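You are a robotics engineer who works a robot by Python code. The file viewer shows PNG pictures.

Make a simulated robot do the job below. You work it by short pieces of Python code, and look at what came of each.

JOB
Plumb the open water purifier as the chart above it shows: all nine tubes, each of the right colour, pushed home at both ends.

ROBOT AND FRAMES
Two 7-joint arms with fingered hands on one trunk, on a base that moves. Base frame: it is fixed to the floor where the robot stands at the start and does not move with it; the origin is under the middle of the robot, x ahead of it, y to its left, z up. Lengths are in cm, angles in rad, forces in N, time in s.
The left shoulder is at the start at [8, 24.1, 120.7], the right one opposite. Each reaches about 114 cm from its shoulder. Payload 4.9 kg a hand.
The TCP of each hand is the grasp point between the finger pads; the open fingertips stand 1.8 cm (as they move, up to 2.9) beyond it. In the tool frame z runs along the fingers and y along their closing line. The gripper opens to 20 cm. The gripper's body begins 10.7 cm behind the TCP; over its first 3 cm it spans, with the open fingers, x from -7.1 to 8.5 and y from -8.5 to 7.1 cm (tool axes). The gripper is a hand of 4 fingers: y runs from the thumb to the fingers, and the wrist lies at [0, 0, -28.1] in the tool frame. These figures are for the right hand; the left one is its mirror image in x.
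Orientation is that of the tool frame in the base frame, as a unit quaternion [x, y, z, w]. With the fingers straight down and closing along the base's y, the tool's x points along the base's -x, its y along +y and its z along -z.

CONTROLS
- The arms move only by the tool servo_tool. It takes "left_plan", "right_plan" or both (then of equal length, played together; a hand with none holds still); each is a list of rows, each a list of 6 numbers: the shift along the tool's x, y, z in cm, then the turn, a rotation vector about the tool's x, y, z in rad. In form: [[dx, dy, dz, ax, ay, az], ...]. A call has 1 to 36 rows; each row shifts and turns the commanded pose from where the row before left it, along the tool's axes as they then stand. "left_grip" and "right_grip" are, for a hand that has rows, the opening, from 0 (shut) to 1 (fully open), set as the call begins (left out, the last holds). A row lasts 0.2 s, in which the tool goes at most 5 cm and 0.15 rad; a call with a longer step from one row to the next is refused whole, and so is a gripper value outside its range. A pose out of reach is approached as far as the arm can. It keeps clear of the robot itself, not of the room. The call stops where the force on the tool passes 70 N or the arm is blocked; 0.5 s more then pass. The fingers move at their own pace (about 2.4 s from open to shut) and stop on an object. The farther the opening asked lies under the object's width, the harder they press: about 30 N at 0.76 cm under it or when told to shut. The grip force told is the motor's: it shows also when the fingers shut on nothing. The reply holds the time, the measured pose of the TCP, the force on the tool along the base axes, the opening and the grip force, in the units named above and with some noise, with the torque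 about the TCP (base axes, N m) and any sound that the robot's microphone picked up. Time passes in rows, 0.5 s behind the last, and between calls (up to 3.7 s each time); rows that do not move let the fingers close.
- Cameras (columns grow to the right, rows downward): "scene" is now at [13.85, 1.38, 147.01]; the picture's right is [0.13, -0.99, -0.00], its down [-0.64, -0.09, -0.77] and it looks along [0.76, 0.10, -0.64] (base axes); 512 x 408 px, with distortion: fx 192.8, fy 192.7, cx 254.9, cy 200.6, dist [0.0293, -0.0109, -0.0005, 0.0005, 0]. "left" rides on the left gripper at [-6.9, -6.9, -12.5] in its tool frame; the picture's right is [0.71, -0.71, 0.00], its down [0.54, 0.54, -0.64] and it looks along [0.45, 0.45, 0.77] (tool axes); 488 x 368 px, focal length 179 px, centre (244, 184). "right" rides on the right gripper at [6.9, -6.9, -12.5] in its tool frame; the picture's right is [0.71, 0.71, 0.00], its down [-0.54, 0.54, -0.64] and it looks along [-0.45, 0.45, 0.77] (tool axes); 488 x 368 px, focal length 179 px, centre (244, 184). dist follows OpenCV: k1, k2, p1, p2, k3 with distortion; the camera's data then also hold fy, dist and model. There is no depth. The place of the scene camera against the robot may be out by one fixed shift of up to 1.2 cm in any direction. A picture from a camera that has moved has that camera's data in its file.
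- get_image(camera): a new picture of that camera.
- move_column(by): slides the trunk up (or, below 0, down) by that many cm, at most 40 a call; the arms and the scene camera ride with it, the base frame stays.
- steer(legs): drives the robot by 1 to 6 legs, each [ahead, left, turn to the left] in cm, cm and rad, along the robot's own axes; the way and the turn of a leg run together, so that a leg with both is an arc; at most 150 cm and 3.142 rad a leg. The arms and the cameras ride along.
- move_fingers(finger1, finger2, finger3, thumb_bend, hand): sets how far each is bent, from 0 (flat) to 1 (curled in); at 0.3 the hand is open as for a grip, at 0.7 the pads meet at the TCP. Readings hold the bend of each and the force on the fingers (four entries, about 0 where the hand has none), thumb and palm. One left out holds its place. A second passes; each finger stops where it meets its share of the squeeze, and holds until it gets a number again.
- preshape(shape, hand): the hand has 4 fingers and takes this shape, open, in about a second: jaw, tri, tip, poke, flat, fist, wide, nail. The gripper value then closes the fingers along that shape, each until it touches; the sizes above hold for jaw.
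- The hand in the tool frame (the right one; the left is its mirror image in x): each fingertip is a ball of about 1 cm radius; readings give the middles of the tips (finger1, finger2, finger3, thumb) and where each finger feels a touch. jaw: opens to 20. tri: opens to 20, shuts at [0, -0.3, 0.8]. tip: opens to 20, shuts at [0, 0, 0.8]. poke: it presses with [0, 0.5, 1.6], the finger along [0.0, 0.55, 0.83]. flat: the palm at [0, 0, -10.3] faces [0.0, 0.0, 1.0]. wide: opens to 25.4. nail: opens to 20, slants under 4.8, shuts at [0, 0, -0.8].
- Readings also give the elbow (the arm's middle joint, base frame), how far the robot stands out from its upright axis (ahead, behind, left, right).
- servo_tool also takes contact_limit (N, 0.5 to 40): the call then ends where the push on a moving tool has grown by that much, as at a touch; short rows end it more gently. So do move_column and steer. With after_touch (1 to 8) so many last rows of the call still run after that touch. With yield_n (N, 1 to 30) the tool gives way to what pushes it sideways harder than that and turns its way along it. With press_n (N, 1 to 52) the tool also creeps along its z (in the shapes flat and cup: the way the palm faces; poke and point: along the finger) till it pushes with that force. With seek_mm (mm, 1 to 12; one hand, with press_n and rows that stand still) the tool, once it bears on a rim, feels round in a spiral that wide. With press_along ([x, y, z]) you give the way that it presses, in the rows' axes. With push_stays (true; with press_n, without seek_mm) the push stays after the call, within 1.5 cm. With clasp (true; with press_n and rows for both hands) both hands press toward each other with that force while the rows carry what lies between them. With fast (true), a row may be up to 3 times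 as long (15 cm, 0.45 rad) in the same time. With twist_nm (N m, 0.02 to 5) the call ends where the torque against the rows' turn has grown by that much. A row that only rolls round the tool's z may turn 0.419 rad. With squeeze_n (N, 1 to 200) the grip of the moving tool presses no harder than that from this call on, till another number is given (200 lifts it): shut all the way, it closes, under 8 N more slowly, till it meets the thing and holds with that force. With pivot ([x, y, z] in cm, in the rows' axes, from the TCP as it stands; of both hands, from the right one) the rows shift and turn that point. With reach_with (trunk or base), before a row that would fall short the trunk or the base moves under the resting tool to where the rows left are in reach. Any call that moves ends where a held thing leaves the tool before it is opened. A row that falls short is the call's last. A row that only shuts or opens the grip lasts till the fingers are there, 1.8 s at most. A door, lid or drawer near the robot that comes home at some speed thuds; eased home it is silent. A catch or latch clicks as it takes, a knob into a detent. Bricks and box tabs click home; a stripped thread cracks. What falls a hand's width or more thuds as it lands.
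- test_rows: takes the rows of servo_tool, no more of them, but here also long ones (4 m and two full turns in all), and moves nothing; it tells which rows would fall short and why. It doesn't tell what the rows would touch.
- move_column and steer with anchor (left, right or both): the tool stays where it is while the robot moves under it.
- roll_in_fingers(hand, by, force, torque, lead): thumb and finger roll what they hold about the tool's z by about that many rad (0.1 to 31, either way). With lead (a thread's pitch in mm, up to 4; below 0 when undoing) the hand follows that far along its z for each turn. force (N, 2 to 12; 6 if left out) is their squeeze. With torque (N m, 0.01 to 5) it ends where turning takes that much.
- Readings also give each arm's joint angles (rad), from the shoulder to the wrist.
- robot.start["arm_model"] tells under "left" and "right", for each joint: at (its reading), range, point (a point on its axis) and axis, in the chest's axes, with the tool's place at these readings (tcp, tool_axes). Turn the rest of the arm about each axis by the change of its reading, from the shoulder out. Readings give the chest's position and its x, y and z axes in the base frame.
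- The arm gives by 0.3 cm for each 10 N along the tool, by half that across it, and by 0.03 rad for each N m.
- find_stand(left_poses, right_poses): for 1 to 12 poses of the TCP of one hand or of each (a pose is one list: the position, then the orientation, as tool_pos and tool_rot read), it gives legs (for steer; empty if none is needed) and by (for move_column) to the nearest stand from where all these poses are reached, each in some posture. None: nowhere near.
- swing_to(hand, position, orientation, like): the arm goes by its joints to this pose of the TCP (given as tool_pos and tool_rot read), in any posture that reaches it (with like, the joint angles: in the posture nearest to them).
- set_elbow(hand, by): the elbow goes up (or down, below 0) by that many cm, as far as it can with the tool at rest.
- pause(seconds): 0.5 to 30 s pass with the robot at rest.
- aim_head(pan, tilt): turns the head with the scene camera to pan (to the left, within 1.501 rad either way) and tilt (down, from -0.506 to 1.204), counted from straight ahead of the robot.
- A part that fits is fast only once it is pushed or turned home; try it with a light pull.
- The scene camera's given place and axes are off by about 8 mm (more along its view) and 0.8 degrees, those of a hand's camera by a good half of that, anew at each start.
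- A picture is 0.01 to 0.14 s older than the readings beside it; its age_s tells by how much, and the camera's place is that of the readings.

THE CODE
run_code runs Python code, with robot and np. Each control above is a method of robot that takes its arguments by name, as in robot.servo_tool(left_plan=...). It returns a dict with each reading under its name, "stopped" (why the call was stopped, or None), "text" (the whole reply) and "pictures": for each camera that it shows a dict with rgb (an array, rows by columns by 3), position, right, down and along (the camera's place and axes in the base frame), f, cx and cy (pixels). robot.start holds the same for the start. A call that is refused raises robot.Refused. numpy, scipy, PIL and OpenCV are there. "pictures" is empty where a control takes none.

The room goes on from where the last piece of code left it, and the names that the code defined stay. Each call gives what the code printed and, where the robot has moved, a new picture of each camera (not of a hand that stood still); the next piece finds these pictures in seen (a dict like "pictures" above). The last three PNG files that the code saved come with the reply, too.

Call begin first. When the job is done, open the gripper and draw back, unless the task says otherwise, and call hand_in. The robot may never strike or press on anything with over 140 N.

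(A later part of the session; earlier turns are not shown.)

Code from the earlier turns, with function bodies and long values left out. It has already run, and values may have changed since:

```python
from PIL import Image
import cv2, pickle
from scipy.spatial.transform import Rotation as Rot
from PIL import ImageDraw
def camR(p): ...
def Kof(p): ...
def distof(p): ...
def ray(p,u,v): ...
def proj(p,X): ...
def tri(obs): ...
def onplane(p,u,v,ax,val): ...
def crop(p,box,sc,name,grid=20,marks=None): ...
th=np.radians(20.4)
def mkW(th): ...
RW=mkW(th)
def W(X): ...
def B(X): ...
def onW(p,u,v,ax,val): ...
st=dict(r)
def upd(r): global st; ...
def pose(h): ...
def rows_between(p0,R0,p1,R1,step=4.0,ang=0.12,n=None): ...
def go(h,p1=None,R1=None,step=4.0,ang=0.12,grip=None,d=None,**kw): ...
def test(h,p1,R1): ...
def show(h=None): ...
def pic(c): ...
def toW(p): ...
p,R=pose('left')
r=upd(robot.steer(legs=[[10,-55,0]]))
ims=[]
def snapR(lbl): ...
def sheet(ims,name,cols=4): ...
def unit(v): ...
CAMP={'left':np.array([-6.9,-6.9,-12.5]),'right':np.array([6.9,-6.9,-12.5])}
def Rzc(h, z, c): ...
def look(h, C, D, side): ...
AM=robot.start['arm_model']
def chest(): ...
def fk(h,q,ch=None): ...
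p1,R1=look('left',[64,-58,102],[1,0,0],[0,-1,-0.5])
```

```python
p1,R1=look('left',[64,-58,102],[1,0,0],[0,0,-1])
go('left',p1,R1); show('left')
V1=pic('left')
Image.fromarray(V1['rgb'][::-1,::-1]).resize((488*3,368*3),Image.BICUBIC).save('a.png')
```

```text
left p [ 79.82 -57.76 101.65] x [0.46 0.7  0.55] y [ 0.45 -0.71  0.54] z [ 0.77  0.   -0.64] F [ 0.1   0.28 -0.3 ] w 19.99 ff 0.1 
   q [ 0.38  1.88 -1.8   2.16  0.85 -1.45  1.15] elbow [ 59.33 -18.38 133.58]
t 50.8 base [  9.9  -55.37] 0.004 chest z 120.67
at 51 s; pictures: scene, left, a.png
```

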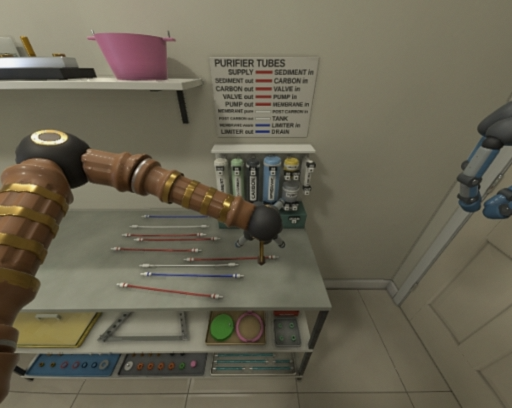

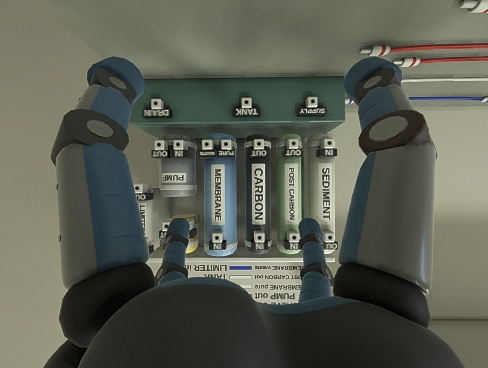

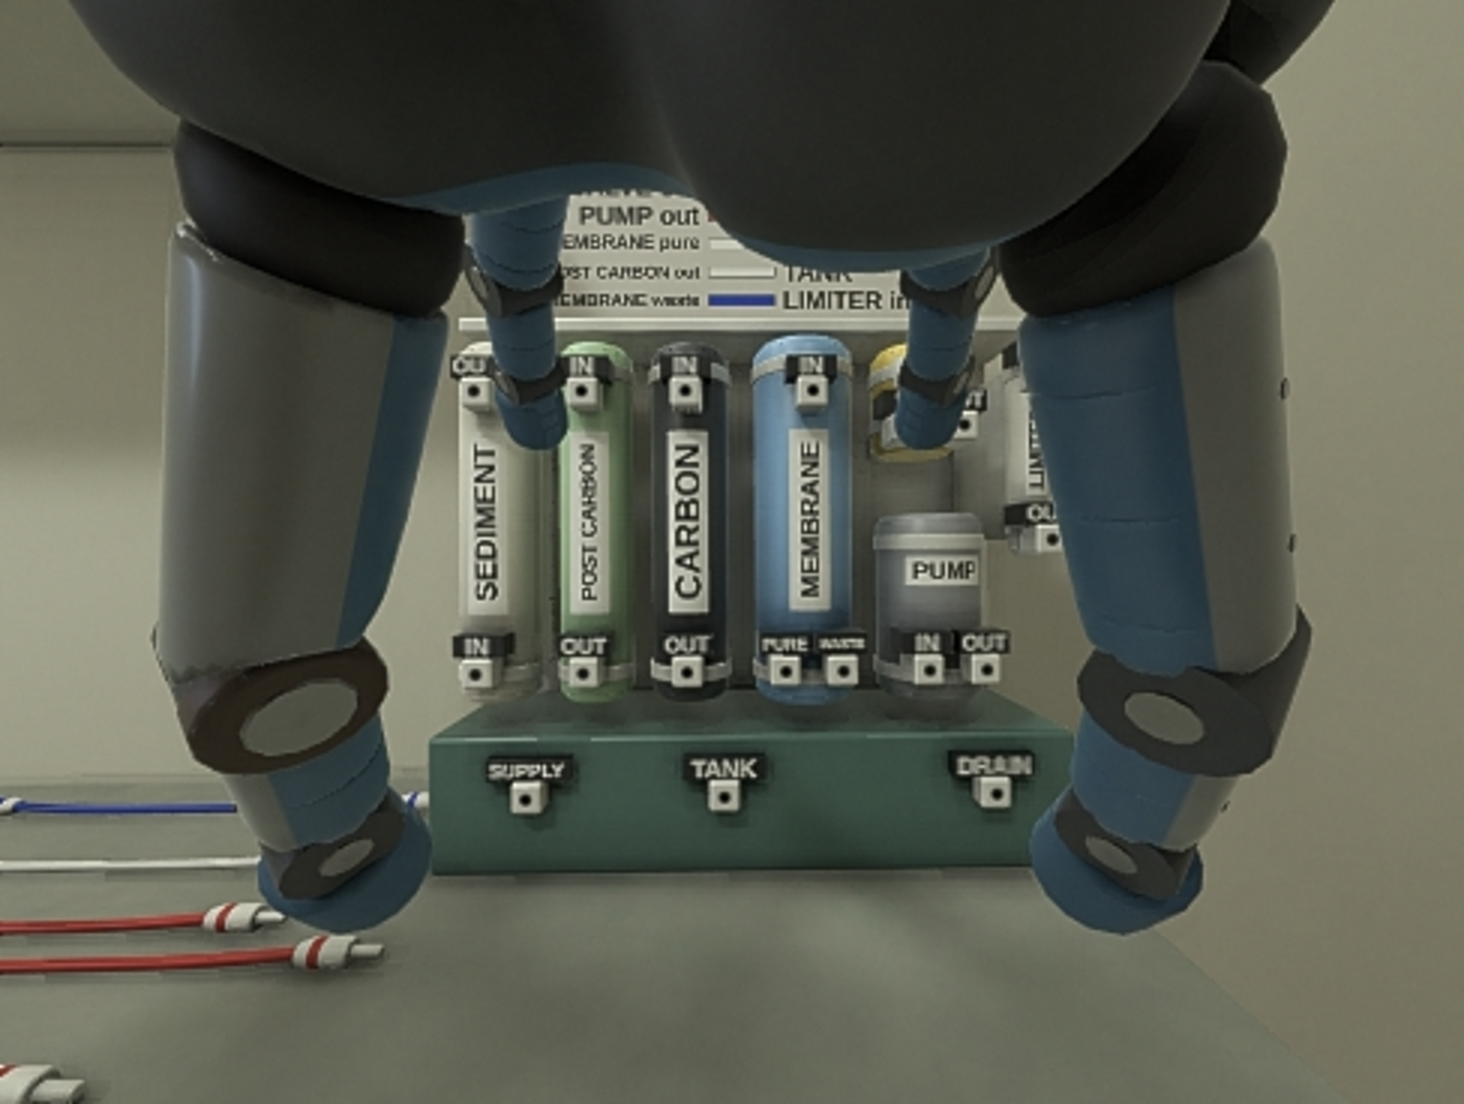

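```python
Vs=[V1]
def up(p,box=None,sc=3):
    im=Image.fromarray(p['rgb'][::-1,::-1].copy())
    if box: im=im.crop(box)
    return im.resize((int(im.size[0]*sc),int(im.size[1]*sc)),Image.BICUBIC)
for C in ([70,-46,110],[70,-46,97],[70,-60,97],[70,-75,97],[70,-75,112],[70,-60,112],[70,-58,137]):
    p1,R1=look('left',C,[1,0,0],[0,0,-1]); go('left',p1,R1); upd(robot.pause(seconds=0.5)); Vs.append(pic('left'))
sheet([up(p,(124,60,364,330),2.4) for p in Vs[1:4]],'a.png',3)
sheet([up(p,(124,60,364,330),2.4) for p in Vs[4:7]],'b.png',3)
up(Vs[7],(104,60,384,330),4).save('c.png'); show('left')
```

```text
go: off by [-0.37 -0.16  0.08] 0.008
go: off by [ 0.33  0.3  -0.01] 0.004
go: off by [ 0.11 -0.22  0.32] 0.008
go: off by [-0.2   0.45 -0.11] 0.005
left p [ 85.64 -57.55 136.33] x [0.45 0.71 0.54] y [ 0.45 -0.7   0.55] z [ 0.77 -0.   -0.64] F [-0.92 -0.19 -0.1 ] w 19.99 ff 0.0 
   q [ 0.4   2.   -1.17  1.71  1.2  -1.68  0.5 ] elbow [ 56.25 -18.93 140.76]
t 64.5 base [  9.9  -55.37] 0.004 chest z 120.74
at 65 s; pictures: scene, left, a.png, b.png, c.png
```

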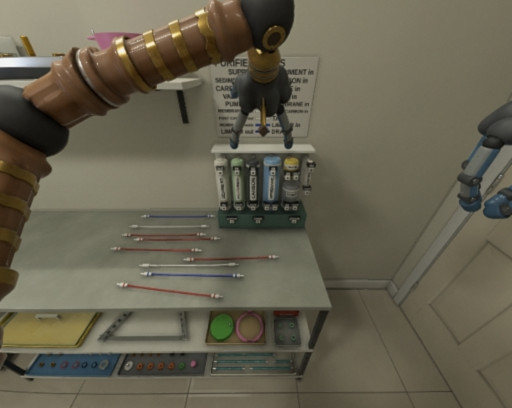

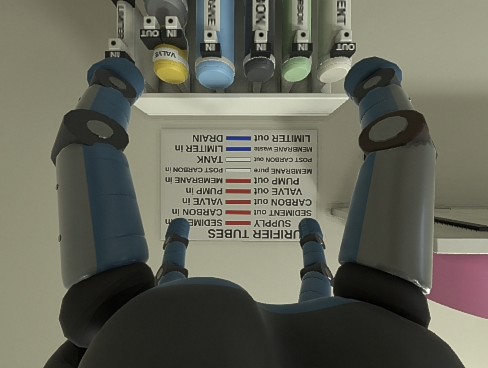

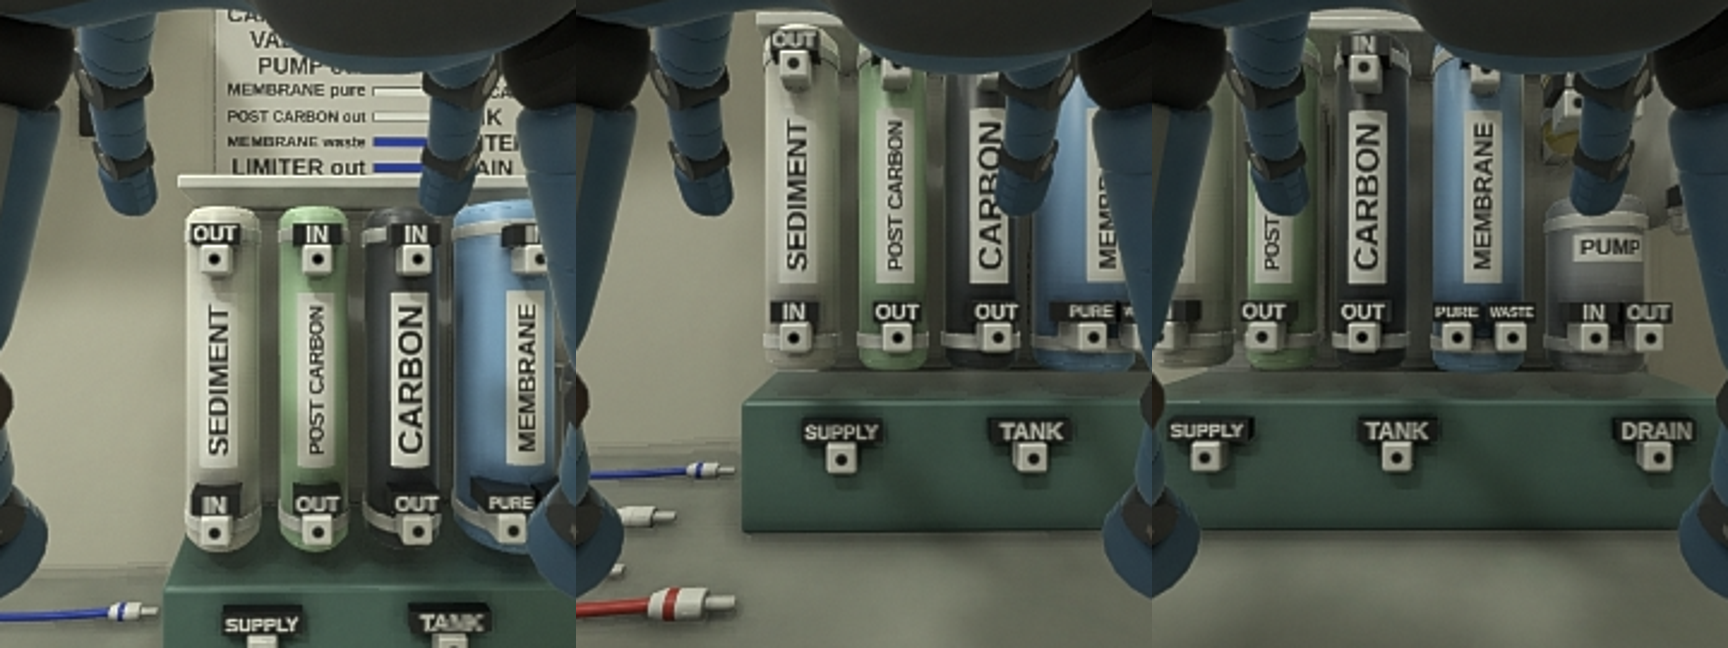

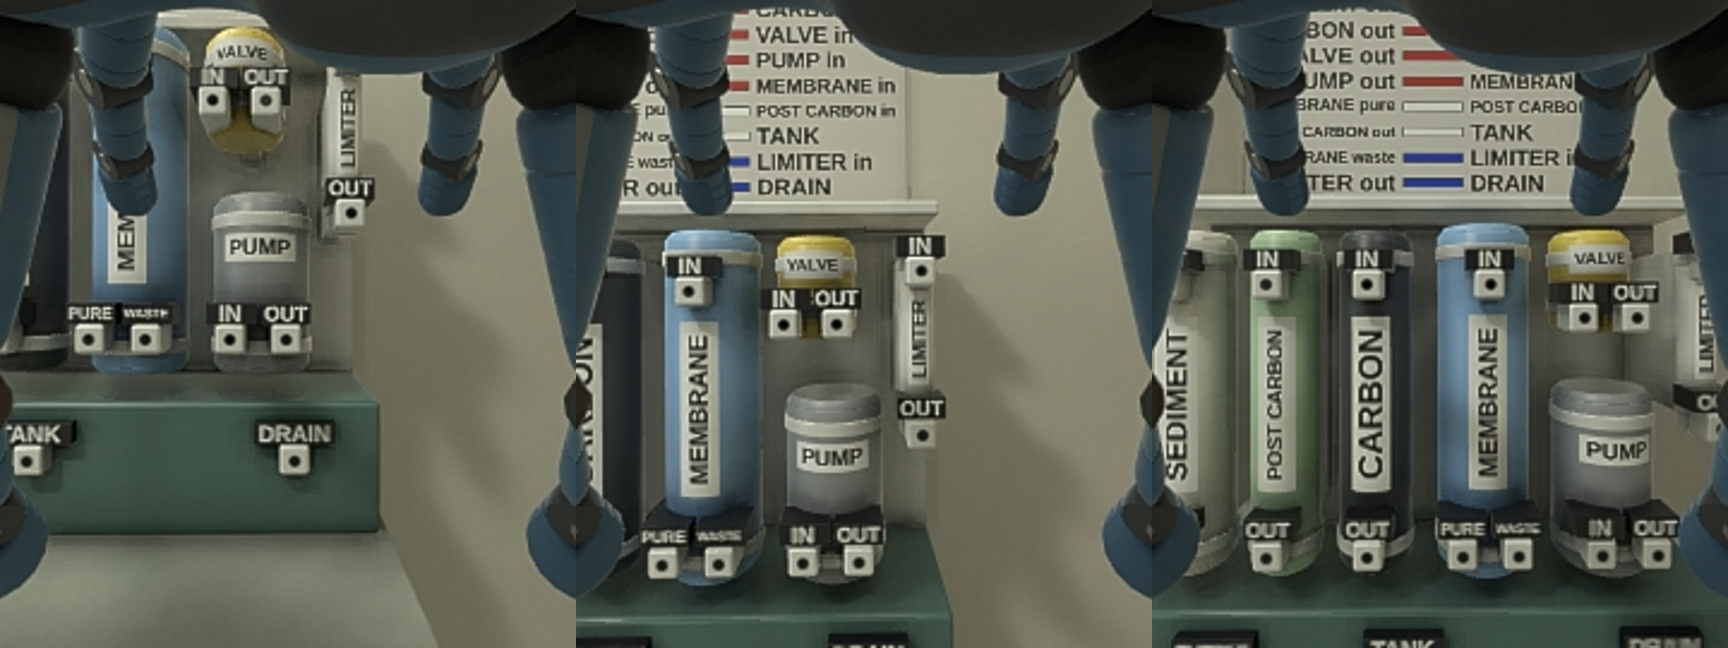

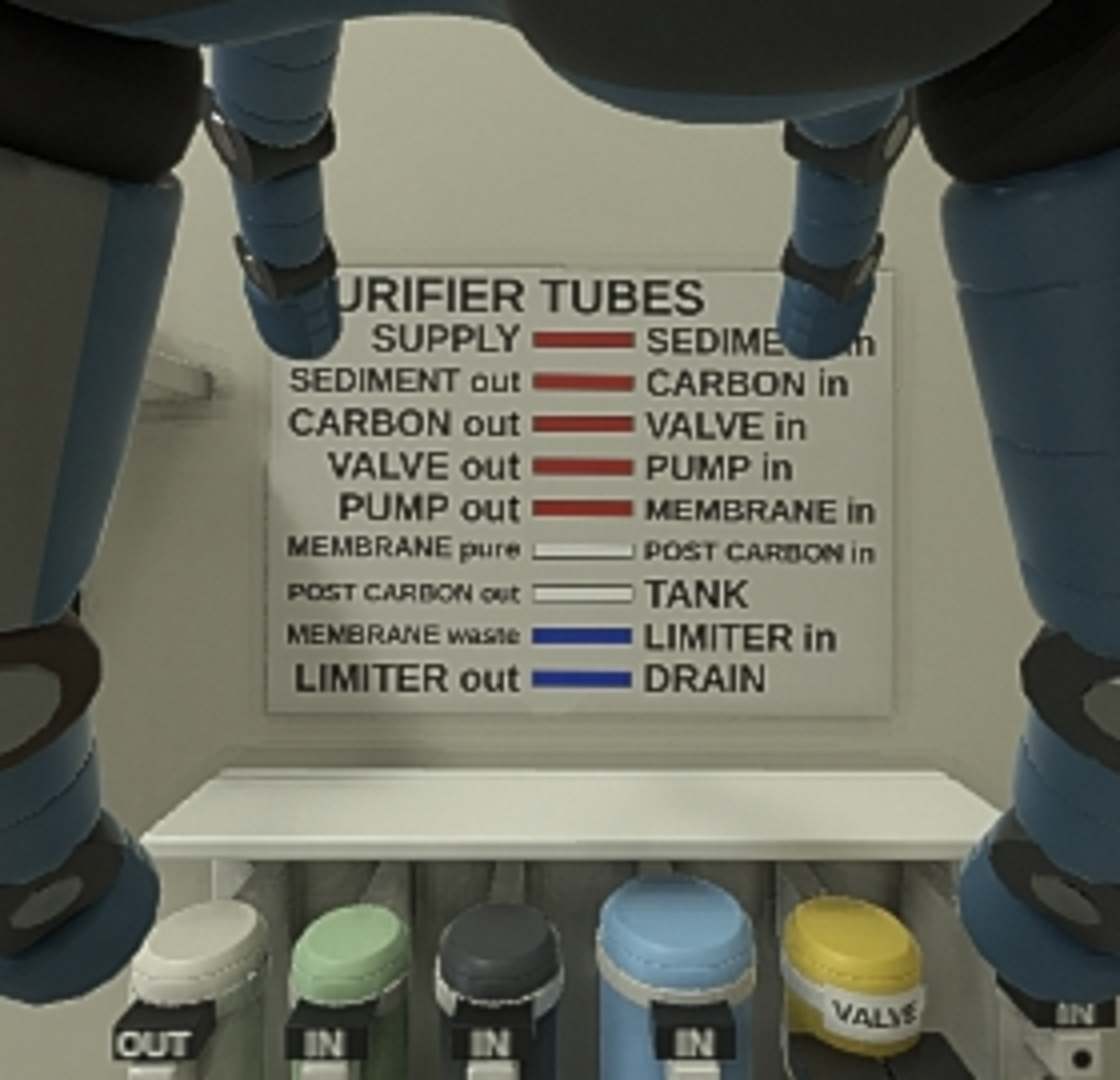

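```python
from scipy import ndimage as ndi
from scipy.optimize import least_squares
def gray(p): return p['rgb'].astype(float).mean(2)
def hole(p,uv,rad,search=3):
    g=gray(p); 
    sc=ndi.gaussian_filter(g,rad*1.8)-ndi.gaussian_filter(g,rad*0.6)
    u0,v0=int(round(uv[0])),int(round(uv[1]))
    if not(search+8<u0<487-search-8 and search+8<v0<367-search-8): return None,0
    w=sc[v0-search:v0+search+1,u0-search:u0+search+1]; j,i=np.unravel_index(w.argmax(),w.shape); u,v=u0-search+i,v0-search+j
    du=0.5*(sc[v,u-1]-sc[v,u+1])/(sc[v,u-1]-2*sc[v,u]+sc[v,u+1]); dv=0.5*(sc[v-1,u]-sc[v+1,u])/(sc[v-1,u]-2*sc[v,u]+sc[v+1,u])
    return np.array([u+du,v+dv]),sc[v,u]
def fl(X,Y,k=None):
    if k is None: return np.array([487-(X/3-.5),367-(Y/3-.5)])
    return np.array([487-(124+(X-576*k)/2.4-.5),367-(60+Y/2.4-.5)])
ini={'sed_out':{0:fl(474,390),1:fl(214,259,0),2:fl(794,63,1)},
'pc_in':{0:fl(581,390),1:fl(317,259,0),6:fl(1266,285,2)},
'c_in':{0:fl(684,390),1:fl(417,259,0),3:fl(1364,66,2),6:fl(1366,285,2)},
'm_in':{0:fl(813,390),5:fl(688,291,1),6:fl(1490,285,2)},
'v_in':{4:fl(212,100,0),5:fl(783,324,1),6:fl(1584,318,2)},
'v_out':{4:fl(265,100,0),5:fl(836,324,1),6:fl(1637,318,2)},
'l_in':{5:fl(921,271,1),7:np.array([487-(104+1082/4-.5),367-(60+1058/4-.5)])},
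'l_out':{0:fl(1052,539),4:fl(351,213,0),5:fl(922,435,1)},
'sed_in':{0:fl(474,674),1:fl(214,533,0),2:fl(793,337,1)},
'pc_out':{0:fl(582,673),1:fl(318,532,0),2:fl(898,337,1),3:fl(1261,337,2),6:fl(1266,558,2)},
'c_out':{0:fl(686,672),1:fl(417,532,0),2:fl(998,337,1),3:fl(1362,337,2),6:fl(1366,558,2)},
'm_pure':{0:fl(785,671),1:fl(513,531,0),2:fl(1093,337,1),3:fl(1457,337,2),4:fl(88,339,0),5:fl(661,565,1),6:fl(1463,557,2)},
'm_waste':{0:fl(843,670),3:fl(1513,337,2),4:fl(145,339,0),5:fl(718,565,1),6:fl(1518,556,2)},
'p_in':{0:fl(929,669),3:fl(1595,337,2),4:fl(229,339,0),5:fl(802,564,1),6:fl(1602,556,2)},
'p_out':{0:fl(987,669),3:fl(1650,337,2),4:fl(286,339,0),5:fl(859,562,1),6:fl(1658,555,2)},
'supply':{0:fl(525,799),2:fl(841,459,1),3:fl(1205,458,2)},
'tank':{0:fl(724,797),2:fl(1033,458,1),3:fl(1396,457,2),4:fl(26,461,0)},
'drain':{0:fl(996,793),3:fl(1659,457,2),4:fl(294,461,0)}}
OBS={};PORT={}
for k,d in ini.items():
    OBS[k]=[]
    for i,uv in d.items():
        h_,sc=hole(Vs[i],uv,2.2,2); OBS[k].append((Vs[i],h_[0],h_[1]))
    X,res=tri(OBS[k]); PORT[k]=X; print(k,X,np.array(res).ravel())
```

```text
sed_out [ 98.45 -41.35 112.54] [-0.   0.  -0.3 -0.   0.3  0. ]
pc_in [ 98.94 -48.25 112.67] [-0.4  0.1  0.3  0.5  0.2 -0.7]
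c_in [ 98.96 -55.08 112.67] [-0.6  0.2  0.2  0.5  0.2 -0.1  0.3 -0.6]
m_in [ 99.24 -63.46 112.69] [-0.5  0.1 -0.1  0.3  0.6 -0.4]
v_in [ 99.02 -69.86 110.38] [-0.7  0.3  0.5  0.1  0.3 -0.4]
v_out [ 99.05 -73.45 110.38] [-0.7  0.3  0.4  0.1  0.3 -0.4]
l_in [ 99.17 -79.21 113.92] [ 0.4 -0.3 -0.4  0.2]
l_out [ 99.38 -79.24 102.74] [-0.2  0.2 -0.4 -0.3  0.6  0.1]
sed_in [ 98.2  -41.38  94.29] [ 0.1 -0.1 -0.3  0.1  0.3  0.1]
pc_out [ 98.7  -48.29  94.2 ] [-0.6 -0.1 -0.1  0.9  0.3 -0.3  0.4  0.2  0.4 -0.8]
c_out [ 98.76 -55.07  94.2 ] [-0.7 -0.   0.1  0.8  0.2 -0.3  0.4  0.2  0.4 -0.8]
m_pure [ 98.9  -61.56  94.18] [-0.8 -0.   0.3  0.9  0.2 -0.3  0.2  0.1 -0.7  0.1  1.  -0.4  0.3 -0.6]
m_waste [ 99.09 -65.34  94.15] [-0.6  0.1  0.4  0.  -0.8  0.1  0.6 -0.1  0.5 -0.3]
p_in [ 99.15 -71.05  94.15] [-0.7  0.1  0.4  0.1 -0.8  0.1  0.6 -0.1  0.6 -0.2]
p_out [ 99.2  -74.87  94.15] [-0.6  0.2  0.5  0.1 -0.7  0.1  0.4 -0.2  0.6 -0.2]
supply [ 98.63 -44.51  86.06] [-0.6 -0.   0.2 -0.2  0.4  0.3]
tank [ 98.72 -57.43  86.06] [-0.6 -0.1  0.1 -0.3  0.6  0.1 -0.1  0.4]
drain [ 99.01 -75.33  85.99] [-0.5 -0.1  0.6 -0.1  0.   0.2]
at 65 s; pictures: none, as the robot has not moved
```

```python
def tipsW(h,p,R,rad=12):
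    return np.array([p+R@np.array(t) for t in ([rad,0,1.8],[-rad,0,1.8],[0,rad,1.8],[0,-rad,1.8])])
CAL={'left':list(Vs[:7]),'right':[]}
def calviews(h,lst):
    for T,D,dist,side in lst:
        D=unit(D); C=np.array(T)-D*dist
        p1,R1=look(h,C,D,side); tp=tipsW(h,p1,R1)
        if tp[:,0].max()>95 or tp[:,2].min()<84: print('skip',T,D,tp[:,0].max(),tp[:,2].min()); continue
        t=test(h,p1,R1)
        if not t.startswith('every row'): print('skip',t); continue
        go(h,p1,R1); upd(robot.pause(seconds=0.7)); CAL[h].append(pic(h)); print(np.array(st[h+'_joint angles']),W(st[h+'_elbow']))
go('left',[80,-58,112])
calviews('left',[([99,-58,100],[1,0,-0.5],32,[0,0,-1]),
 ([99,-58,102],[1,-0.5,-0.3],32,[0,-0.6,-1]),
 ([99,-55,102],[1,-0.5,0],32,[0,-1,-0.3]),
 ([99,-66,102],[1,-0.2,-0.3],32,[0,-1,0.3]),
 ([99,-62,102],[1,0,-0.6],32,[0,-1,0.9]),
 ([99,-62,102],[1,0.4,-0.3],32,[0,-1,0.0]),
 ([99,-56,102],[1,0.4,0.1],32,[0,-0.6,-1]),
 ([99,-60,104],[1,-0.3,0.25],32,[0,0.5,-1]),
 ([99,-60,100],[1,-0.6,-0.2],32,[0,1,-1]),
])
sheet([Image.fromarray(p['rgb']) for p in CAL['left'][7:]],'a.png',3)
```

```text
go: off by [ 0.03 -0.36  0.29] 0.002
[ 0.38  1.67 -1.4   1.74  1.29 -1.62  0.55] [ 60.91 -18.51 126.05]
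skip [99, -58, 102] [ 0.86 -0.43 -0.26] 95.2451996778457 96.2232168154662
[ 1.01  0.83 -1.24  1.92  1.61 -0.85 -0.1 ] [38.94 -4.33 91.48]
go: off by [-0.36  0.3   0.01] 0.006
[ 0.63  0.52 -1.06  2.11  0.7  -0.72  1.15] [ 39.53 -19.66  83.04]
[ 0.27  0.47 -0.77  2.19  0.13 -0.99  1.85] [ 40.86 -27.34  82.32]
[ 0.18  0.67 -0.98  2.1  -0.14 -1.35  1.53] [ 47.46 -29.36  87.48]
[ 0.26  0.94 -1.25  2.05 -0.04 -1.79  0.91] [ 54.42 -25.51  95.41]
[ 0.49  1.28 -1.64  2.16  0.09 -1.72  0.24] [ 57.71 -14.37 107.24]
[ 0.57  1.46 -1.51  2.12  0.61 -1.62 -0.23] [ 57.59 -10.26 115.93]
at 89 s; pictures: scene, left, a.png
```

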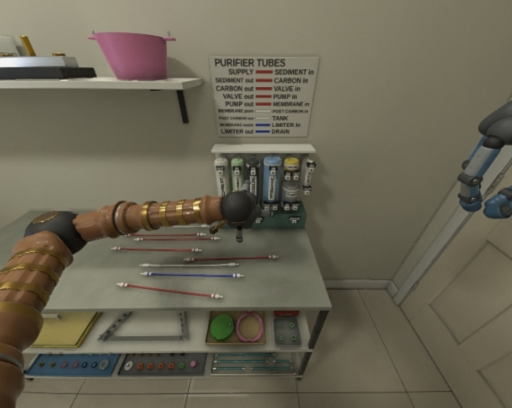

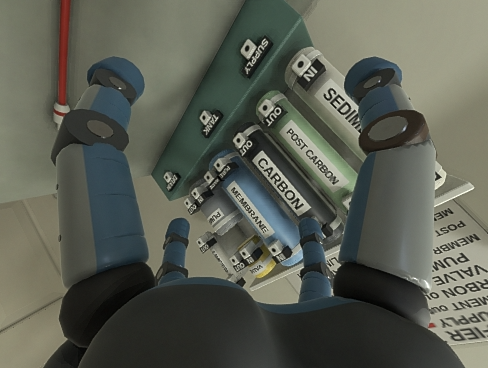

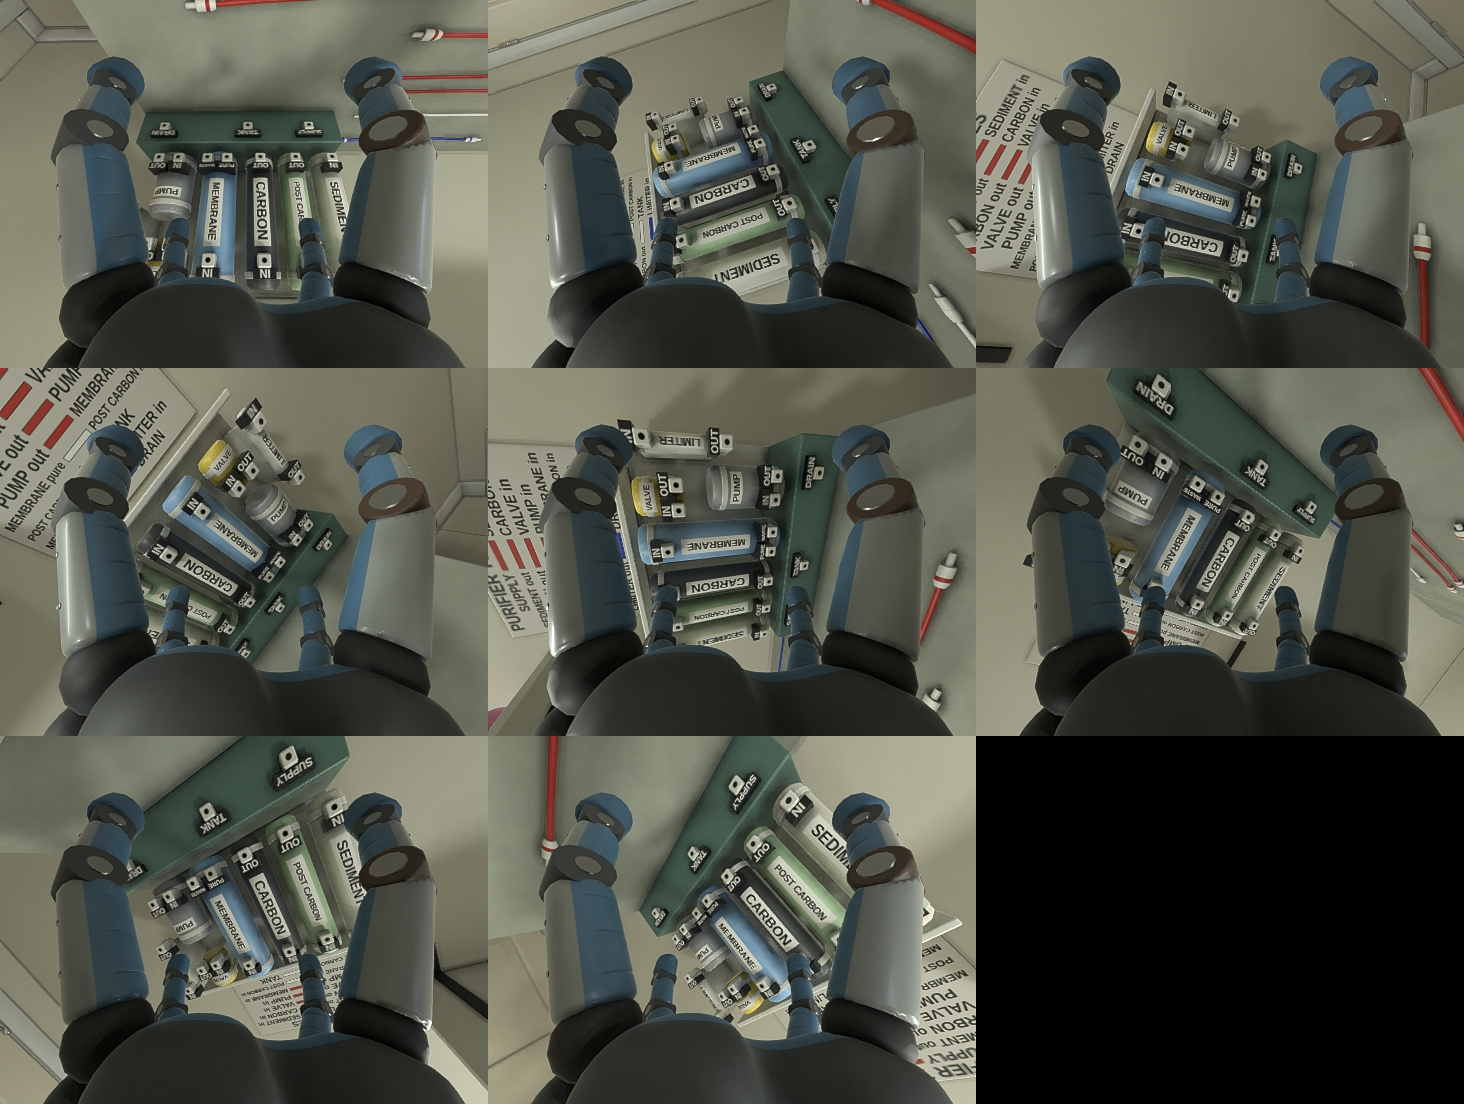

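```python
def clearance(h):
    _,_,P=fk(h,st[h+'_joint angles']); e=W(st[h+'_elbow']); w=P[5]; out=[]
    for t in np.linspace(0,1,11):
        x=e+(w-e)*t; rad=7-2*t
        def box(lo,hi): return np.linalg.norm(np.maximum(0,np.maximum(np.array(lo)-x,x-np.array(hi))))-rad
        out.append(min(box([59,-82,0],[120,80,78]),box([94,-36,136],[120,70,165]),box([98,-82,78],[120,-36,118])))
    return min(out)
def go(h,p1=None,R1=None,step=4.0,ang=0.12,grip=None,d=None,chunk=10,quiet=False,**kw):
    p0,R0=pose(h)
    if d is not None: p1=p0+np.array(d,float)
    if p1 is None: p1=p0
    if R1 is None: R1=R0
    p1=np.array(p1,float)
    rows=rows_between(p0,R0,p1,R1,step,ang)
    nch=int(np.ceil(len(rows)/chunk)); cs=int(np.ceil(len(rows)/nch))
    for i in range(0,len(rows),cs):
        a={h+'_plan':rows[i:i+cs]}; a.update(kw)
        if grip is not None: a[h+'_grip']=grip
        r=upd(robot.servo_tool(**a))
        if r['stopped']: break
        if clearance(h)<5:
            print('low arm clearance',clearance(h),W(st[h+'_elbow'])); upd(robot.set_elbow(hand=h,by=10))
    p,R=pose(h); e=np.linalg.norm(p-p1); ea=np.linalg.norm(Rot.from_matrix(R.T@R1).as_rotvec())
    if (e>0.6 or ea>0.03) and not quiet: print('go: off by',p-p1,round(ea,3))
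    return r
RPARK={'left':Rzc('left',[0.5,-0.2,-0.85],[-1,-0.5,0]),'right':Rzc('right',[0.5,0.2,-0.85],[-1,0.5,0])}
go('left',[72,-45,110]); go('left',[68,-15,110],RPARK['left']); show('left')
upd(robot.preshape(shape='jaw',hand='right'))
p1,R1=look('right',[66,-62,106],[1,0,0],[0,0,-1]); print(test('right',p1,R1))
```

```text
left p [ 67.78 -14.85 109.96] x [ 0.25  0.96 -0.08] y [ 0.83 -0.18  0.53] z [ 0.5  -0.2  -0.85] F [0.29 0.21 0.1 ] w 19.99 ff 0.0 
   q [ 1.41  1.22 -0.98  2.28  1.46 -1.71  0.47] elbow [ 28.17  10.8  108.13]
t 96.1 base [  9.9  -55.37] 0.004 chest z 121.09
every row is in reach
right fingertips at the last pose, as now bent (base frame): [[92.0, -23.9, 99.0], [101.1, -20.5, 110.7], [106.4, -34.7, 110.7], [97.3, -38.3, 99.0]]
at 97 s; pictures: scene, right, left
```

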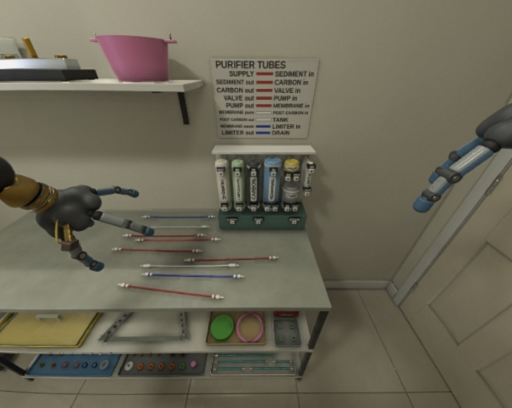

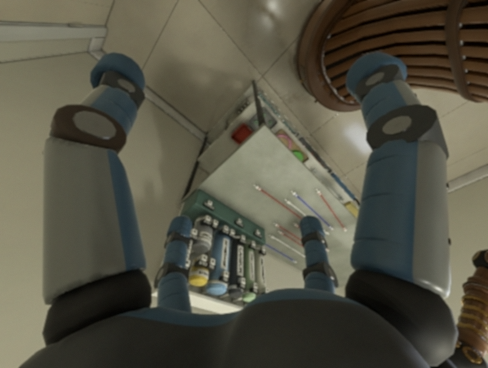

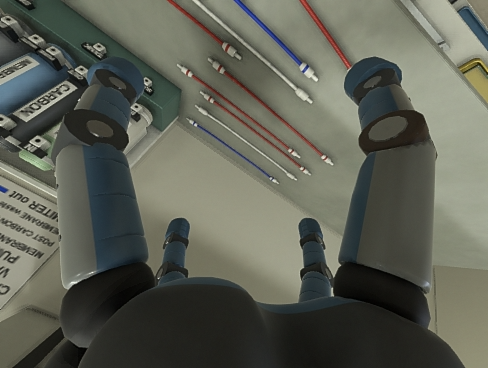

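```python
calviews('right',[([99,-66,106],[1,0,0],32,[0,0,-1]),
 ([99,-72,100],[1,0,0],30,[0,0,-1]),
 ([99,-50,100],[1,0,0],30,[0,0,-1]),
 ([99,-60,102],[1,0,-0.5],33,[0,0,-1]),
 ([99,-62,102],[1,0.5,-0.3],34,[0,0.6,-1]),
 ([99,-62,102],[1,0.3,0],32,[0,1,-0.4]),
 ([99,-56,102],[1,-0.2,-0.4],33,[0,1,0.1]),
 ([99,-60,102],[1,-0.4,0.1],32,[0,0.6,-1]),
 ([99,-60,104],[1,0.3,0.25],32,[0,-0.5,-1]),
 ([99,-60,100],[1,0.6,-0.2],33,[0,-1,-1]),
])
sheet([Image.fromarray(p['rgb']) for p in CAL['right']],'a.png',4)
```

```text
[ 0.76  1.76 -1.62  2.24  0.8  -1.39  0.84] [  52.66 -106.04  130.02]
[ 0.88  1.69 -1.73  2.23  0.67 -1.28  0.8 ] [  49.7  -110.94  125.72]
[ 0.36  1.64 -1.7   2.    0.71 -1.52  0.94] [ 61.15 -90.93 124.06]
[ 0.56  1.75 -1.4   1.85  1.39 -1.57  0.51] [ 57.66 -99.34 129.07]
[ 1.    1.35 -1.26  1.97  1.52 -1.19 -0.01] [  45.57 -113.98  112.64]
[ 1.16  0.84 -1.34  2.07  1.35 -0.78  0.11] [  35.71 -108.51   91.72]
[ 0.56  0.66 -1.03  2.27  0.29 -1.24  1.47] [ 44.88 -91.47  86.93]
[ 0.45  1.06 -1.41  2.14  0.09 -1.75  1.04] [ 55.6  -93.    99.44]
[ 0.72  1.45 -1.78  2.28  0.16 -1.58  0.39] [  54.11 -105.39  114.77]
[ 0.81  1.71 -1.69  2.24  0.68 -1.34 -0.08] [  51.59 -108.42  127.18]
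at 125 s; pictures: scene, right, a.png
```

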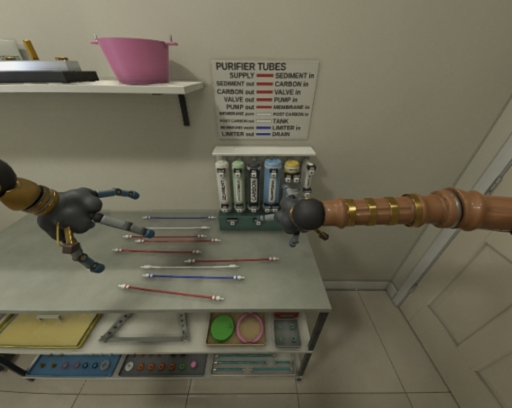

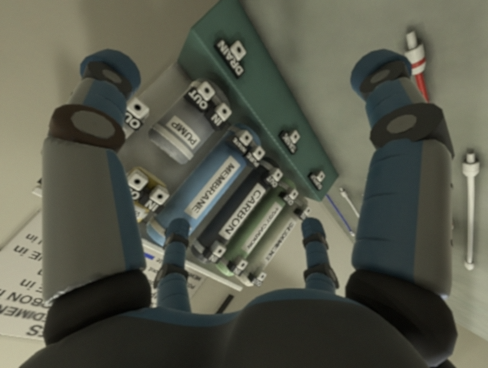

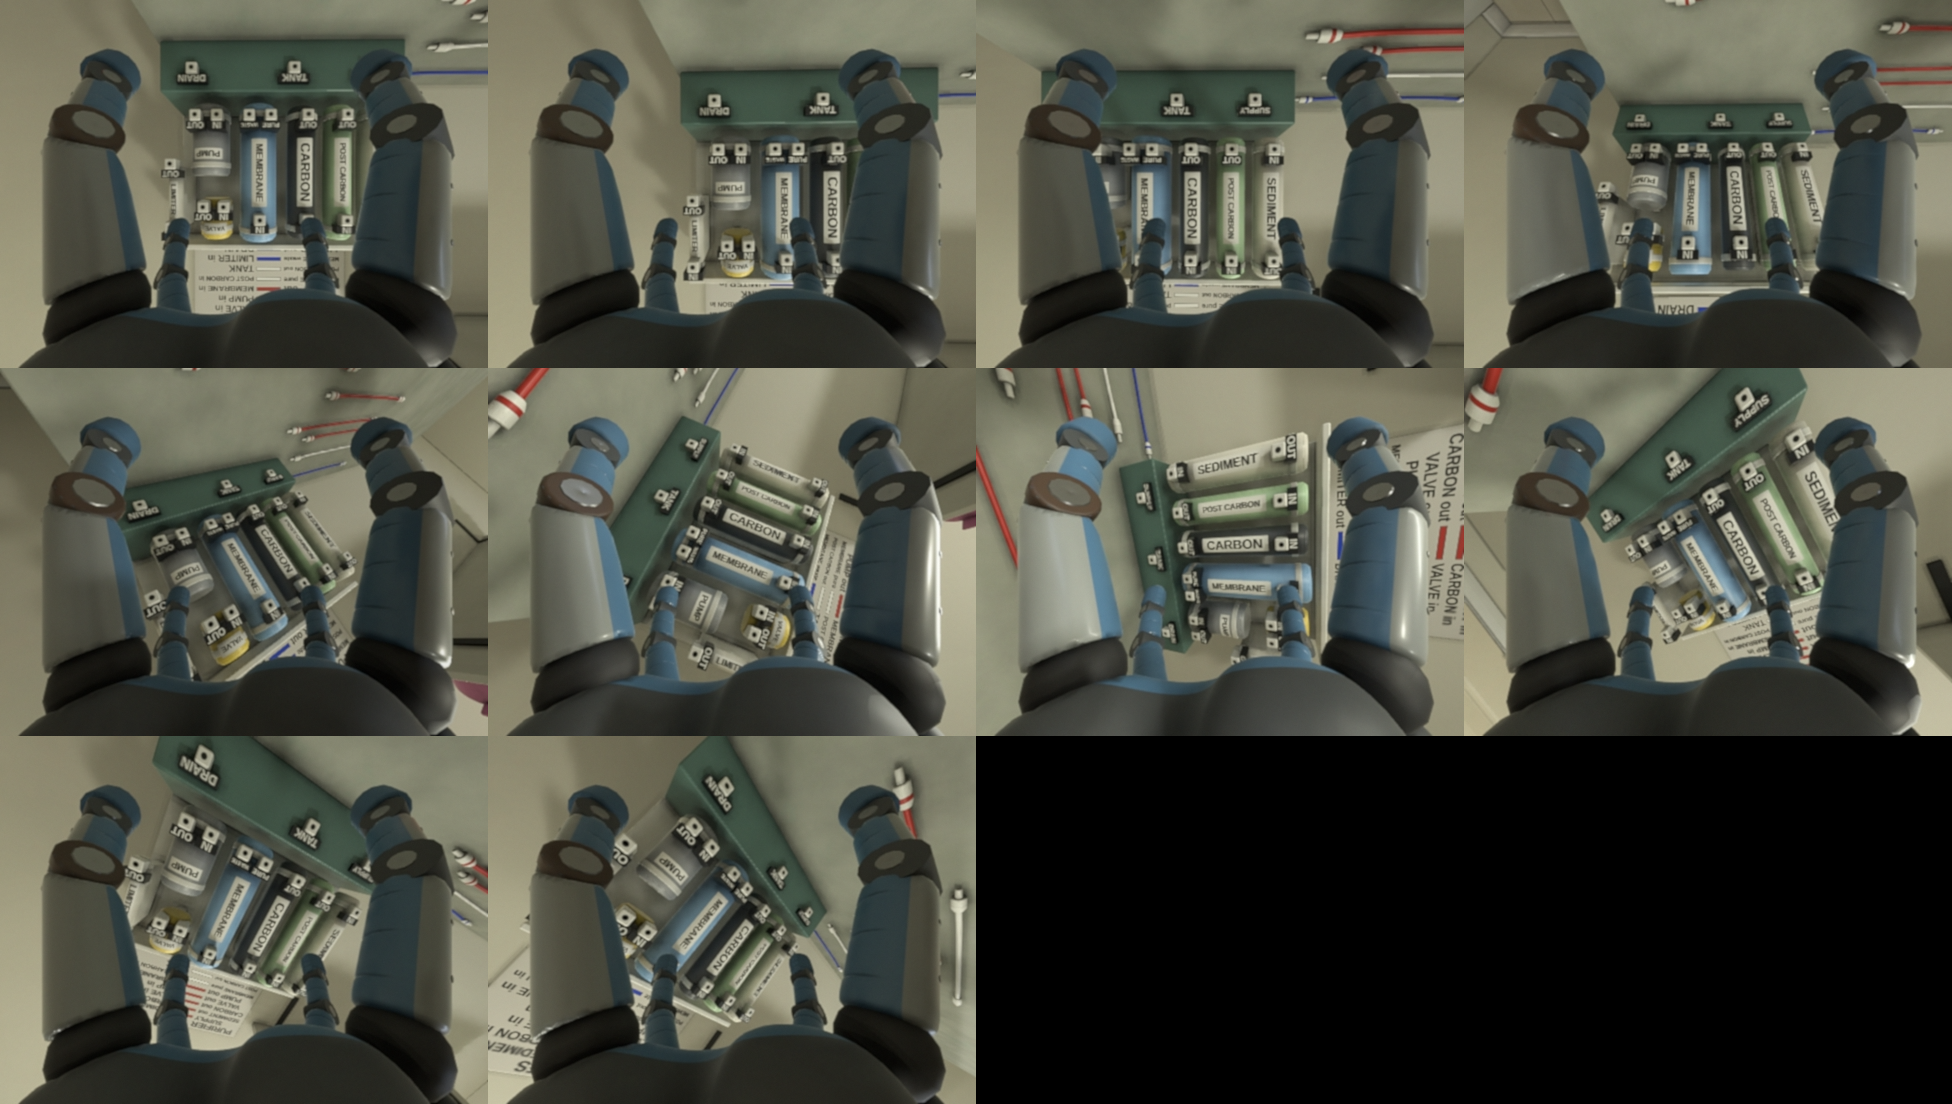

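```python
def corr(p,c):
    q=dict(p); R=camR(p); q['position']=p['position']+R.T@c[:3]; R2=Rot.from_rotvec(c[3:6]).as_matrix()@R
    U_,_,V_=np.linalg.svd(R2); R2=U_@V_
    q['right'],q['down'],q['along']=R2
    if len(c)>6: q['f']=p['f']*(1+c[6])
    return q
def pproj(p,X):
    Xc=(np.asarray(X)-p['position'])@camR(p).T
    return np.stack([p['f']*Xc[...,0]/Xc[...,2]+p['cx'],p['f']*Xc[...,1]/Xc[...,2]+p['cy']],-1)
def rect(p,c,e1,e2,half,res):
    n=int(half/res); a=np.arange(-n,n+1)*res
    X=np.array(c)+a[None,:,None]*np.array(e1)+a[:,None,None]*np.array(e2)
    uv=pproj(p,X).astype(np.float32)
    return cv2.remap(p['rgb'],uv[...,0],uv[...,1],cv2.INTER_CUBIC)
res_=0.04
a_=np.arange(-20,21)*res_; rr=np.hypot(*np.meshgrid(a_,a_))
TM=ndi.gaussian_filter((rr>0.36).astype(np.float32),3.5)
def findport(p,X,srch=1.0):
    uv=pproj(p,X)
    if not(10<uv[0]<478 and 10<uv[1]<358): return None,0
    g=rect(p,X,[0,-1,0],[0,0,-1],srch+0.8,res_).astype(np.float32).mean(2)
    m=cv2.matchTemplate(g,TM[5:-5,5:-5].copy(),cv2.TM_CCOEFF_NORMED)[5:-5,5:-5]
    j,i=np.unravel_index(m.argmax(),m.shape); n=m.shape[0]//2
    Y=X+np.array([0,-(i-n)*res_,-(j-n)*res_])
    return pproj(p,Y),m.max()
MC={'left':np.zeros(7),'right':np.zeros(7)}
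names=list(PORT)
def detect(srch,thr):
    D=[]
    for h in CAL:
        for i,p in enumerate(CAL[h]):
            q=corr(p,MC[h])
            for k,n in enumerate(names):
                uv,sc=findport(q,PORT[n],srch)
                if sc>thr: D.append((h,i,k,uv,sc))
    return D
def solve(D,usef=True):
    def f(x):
        mc={'left':x[:7],'right':x[7:14]}; P=x[14:].reshape(-1,3)
        cs={(h,i):corr(p,mc[h]) for h in CAL for i,p in enumerate(CAL[h])}
        return np.concatenate([np.concatenate([pproj(cs[h,i],P[k])-uv for h,i,k,uv,sc in D]),x[[6,13]]*(20 if usef else 1e4)])
    x0=np.concatenate([MC['left'],MC['right'],np.array([PORT[n] for n in names]).ravel()])
    o=least_squares(f,x0,loss='soft_l1',f_scale=0.4,x_scale='jac',max_nfev=40)
    MC['left']=o.x[:7];MC['right']=o.x[7:14]
    for k,n in enumerate(names): PORT[n]=o.x[14+3*k:17+3*k]
    e=o.fun[:-2].reshape(-1,2); print(len(D),'med',np.median(np.abs(e)),'p90',np.percentile(np.abs(e),90)); return e
for srch,thr in((1.2,0.85),(0.5,0.8),(0.4,0.8)):
    D=detect(srch,thr); e=solve(D); print(np.round(MC['left'],4).tolist(),np.round(MC['right'],4).tolist())
for n in names: print(n,PORT[n])
for h in CAL:
    for i in range(len(CAL[h])):
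        m=[j for j,d in enumerate(D) if d[0]==h and d[1]==i]; print(h,i,len(m),e[m].mean(0),e[m].std(0))
```

```text
344 med 0.2553415275365296 p90 0.6765876712044988
[-0.0108, -0.239, -0.5186, 0.004, -0.0023, -0.0006, 0.0017] [-0.1881, -0.211, 0.1684, 0.0113, -0.0014, -0.0018, -0.0078]
345 med 0.25916947504508414 p90 0.7069801459505641
[-0.0195, -0.2229, -0.4973, 0.0036, -0.0025, -0.0005, 0.0013] [-0.1792, -0.2131, 0.1711, 0.0115, -0.0012, -0.0017, -0.0076]
345 med 0.24758498563367937 p90 0.7063750500408134
[-0.0247, -0.2271, -0.4945, 0.0037, -0.0026, -0.0005, 0.0012] [-0.2059, -0.2093, 0.1761, 0.0114, -0.0019, -0.0016, -0.0077]
sed_out [ 98.23 -41.22 112.53]
pc_in [ 98.47 -48.17 112.57]
c_in [ 98.55 -55.03 112.56]
m_in [ 98.64 -63.46 112.55]
v_in [ 98.69 -69.84 110.24]
v_out [ 98.71 -73.45 110.24]
l_in [ 98.75 -79.26 113.83]
l_out [ 98.75 -79.22 102.64]
sed_in [ 98.29 -41.22  94.03]
pc_out [ 98.46 -48.21  94.01]
c_out [ 98.53 -55.03  94.03]
m_pure [ 98.6  -61.54  94.03]
m_waste [ 98.71 -65.33  94.01]
p_in [ 98.75 -71.03  94.02]
p_out [ 98.75 -74.82  94.04]
supply [ 98.35 -44.42  85.84]
tank [ 98.58 -57.42  85.81]
drain [ 98.73 -75.4   85.88]
left 0 15 [-0.81 -0.03] [0.19 0.2 ]
left 1 14 [0.29 0.99] [0.26 0.33]
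left 2 9 [ 0.42 -0.3 ] [0.19 0.19]
left 3 10 [0.18 0.08] [0.17 0.18]
left 4 12 [-1.27  0.09] [0.46 0.36]
left 5 15 [0.3  0.02] [0.24 0.16]
left 6 14 [ 0.22 -0.29] [0.17 0.09]
left 7 12 [-0.2  -0.24] [0.06 0.16]
left 8 15 [ 0.07 -0.27] [0.1  0.14]
left 9 13 [-0.21  0.75] [0.14 0.14]
left 10 15 [-0.28  0.1 ] [0.2  0.07]
left 11 15 [0.15 0.18] [0.15 0.16]
left 12 14 [-0.2  -0.29] [0.27 0.3 ]
left 13 16 [-0.04 -0.45] [0.25 0.52]
left 14 14 [0.49 0.27] [0.16 0.21]
right 0 13 [-0.3   0.06] [0.22 0.16]
right 1 12 [ 0.22 -0.59] [0.16 0.18]
right 2 10 [-0.36  0.05] [0.16 0.11]
right 3 14 [0.69 0.08] [0.11 0.12]
right 4 17 [ 0.06 -0.01] [0.12 0.14]
right 5 15 [ 0.43 -0.27] [0.1  0.19]
right 6 15 [0.17 0.26] [0.16 0.2 ]
right 7 15 [-0.56  0.3 ] [0.12 0.11]
right 8 15 [-0.5   0.17] [0.2  0.17]
right 9 16 [ 0.07 -0.24] [0.19 0.18]
at 125 s; pictures: none, as the robot has not moved
```

```python
# refine layout with free view poses
keys=[(h,i) for h in CAL for i in range(len(CAL[h]))]
base_={k:corr(CAL[k[0]][k[1]],MC[k[0]]) for k in keys}
def f(x):
    P=x[:54].reshape(-1,3); C=x[54:].reshape(-1,6); cs={k:corr(base_[k],C[j]) for j,k in enumerate(keys)}
    return np.concatenate([np.concatenate([pproj(cs[h,i],P[k])-uv for h,i,k,uv,sc in D]),(C*np.array([2,2,2,100,100,100])).ravel()])
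o=least_squares(f,np.concatenate([np.array([PORT[n] for n in names]).ravel(),np.zeros(6*len(keys))]),loss='soft_l1',f_scale=0.3,x_scale='jac',max_nfev=20)
P=o.x[:54].reshape(-1,3); print(np.median(np.abs(o.fun[:2*len(D)])),o.x[54:].reshape(-1,6).std(0)*[1,1,1,1000,1000,1000])
co=np.linalg.lstsq(np.c_[np.ones(18),P[:,1:]],P[:,0],rcond=None)[0]; print(co.tolist())
PB=B(P); th=th+np.arctan(-co[1]); RW=mkW(th); print(np.degrees(th))
for k,n in enumerate(names): PORT[n]=W(PB[k]); print(n,PORT[n])
def pic(c):
    p=toW(robot.get_image(camera=c)['pictures'][c])
    return corr(p,MC[c]) if c in MC else p
def Rgrasp(h,s_,n,al,mode):
    s_=unit(s_); n=np.array(n,float); n=unit(n-s_*(n@s_)); al=np.radians(al)
    z=s_*np.cos(al)-n*np.sin(al); e=s_*np.sin(al)+n*np.cos(al)
    sg=1 if h=='right' else -1
    if mode=='yu': x=e*sg; y=np.cross(z,x)
    if mode=='yl': x=-e*sg; y=np.cross(z,x)
    if mode=='xu': y=-e; x=np.cross(y,z)
    if mode=='xl': y=e; x=np.cross(y,z)
    return np.array([x,y,z]).T
p1,R1=look('right',[72,-78,108],[0,1,0],[-0.5,0,-1]); print(test('right',p1,R1))
for m in ('yu','xu','yl'):
    print(m,test('left',[72,-48,108],Rgrasp('left',[1,0,0],[0,0,1],45,m)))
```

```text
0.05543395537068818 [0.07 0.06 0.06 0.98 1.07 1.13]
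[97.90440437151533, -0.013266524050852877, -0.0011432456443979115]
21.160071248001426
sed_out [ 97.74 -42.52 112.57]
pc_in [ 97.77 -49.52 112.58]
c_in [ 97.79 -56.33 112.57]
m_in [ 97.78 -64.74 112.56]
v_in [ 97.76 -71.15 110.24]
v_out [ 97.75 -74.75 110.24]
l_in [ 97.76 -80.55 113.85]
l_out [ 97.78 -80.54 102.64]
sed_in [ 97.79 -42.5   94.04]
pc_out [ 97.8  -49.51  94.03]
c_out [ 97.8  -56.33  94.04]
m_pure [ 97.78 -62.84  94.03]
m_waste [ 97.81 -66.64  94.03]
p_in [ 97.78 -72.34  94.03]
p_out [ 97.79 -76.14  94.04]
supply [ 97.77 -45.72  85.84]
tank [ 97.81 -58.73  85.82]
drain [ 97.79 -76.73  85.85]
every row is in reach
right fingertips at the last pose, as now bent (base frame): [[81.8, -39.6, 105.2], [83.2, -28.4, 115.7], [96.2, -23.4, 108.9], [94.8, -34.7, 98.2]]
yu every row is in reach
left fingertips at the last pose, as now bent (base frame): [[92.4, -16.0, 115.2], [81.1, -8.5, 107.5], [77.9, -21.5, 99.6], [89.1, -29.0, 107.4]]
xu every row is in reach
left fingertips at the last pose, as now bent (base frame): [[81.1, -8.5, 107.5], [77.9, -21.5, 99.6], [89.1, -29.0, 107.4], [92.3, -16.0, 115.2]]
yl every row is in reach
left fingertips at the last pose, as now bent (base frame): [[77.9, -21.5, 99.6], [89.1, -29.0, 107.4], [92.4, -16.0, 115.2], [81.1, -8.5, 107.5]]
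at 125 s; pictures: scene
```

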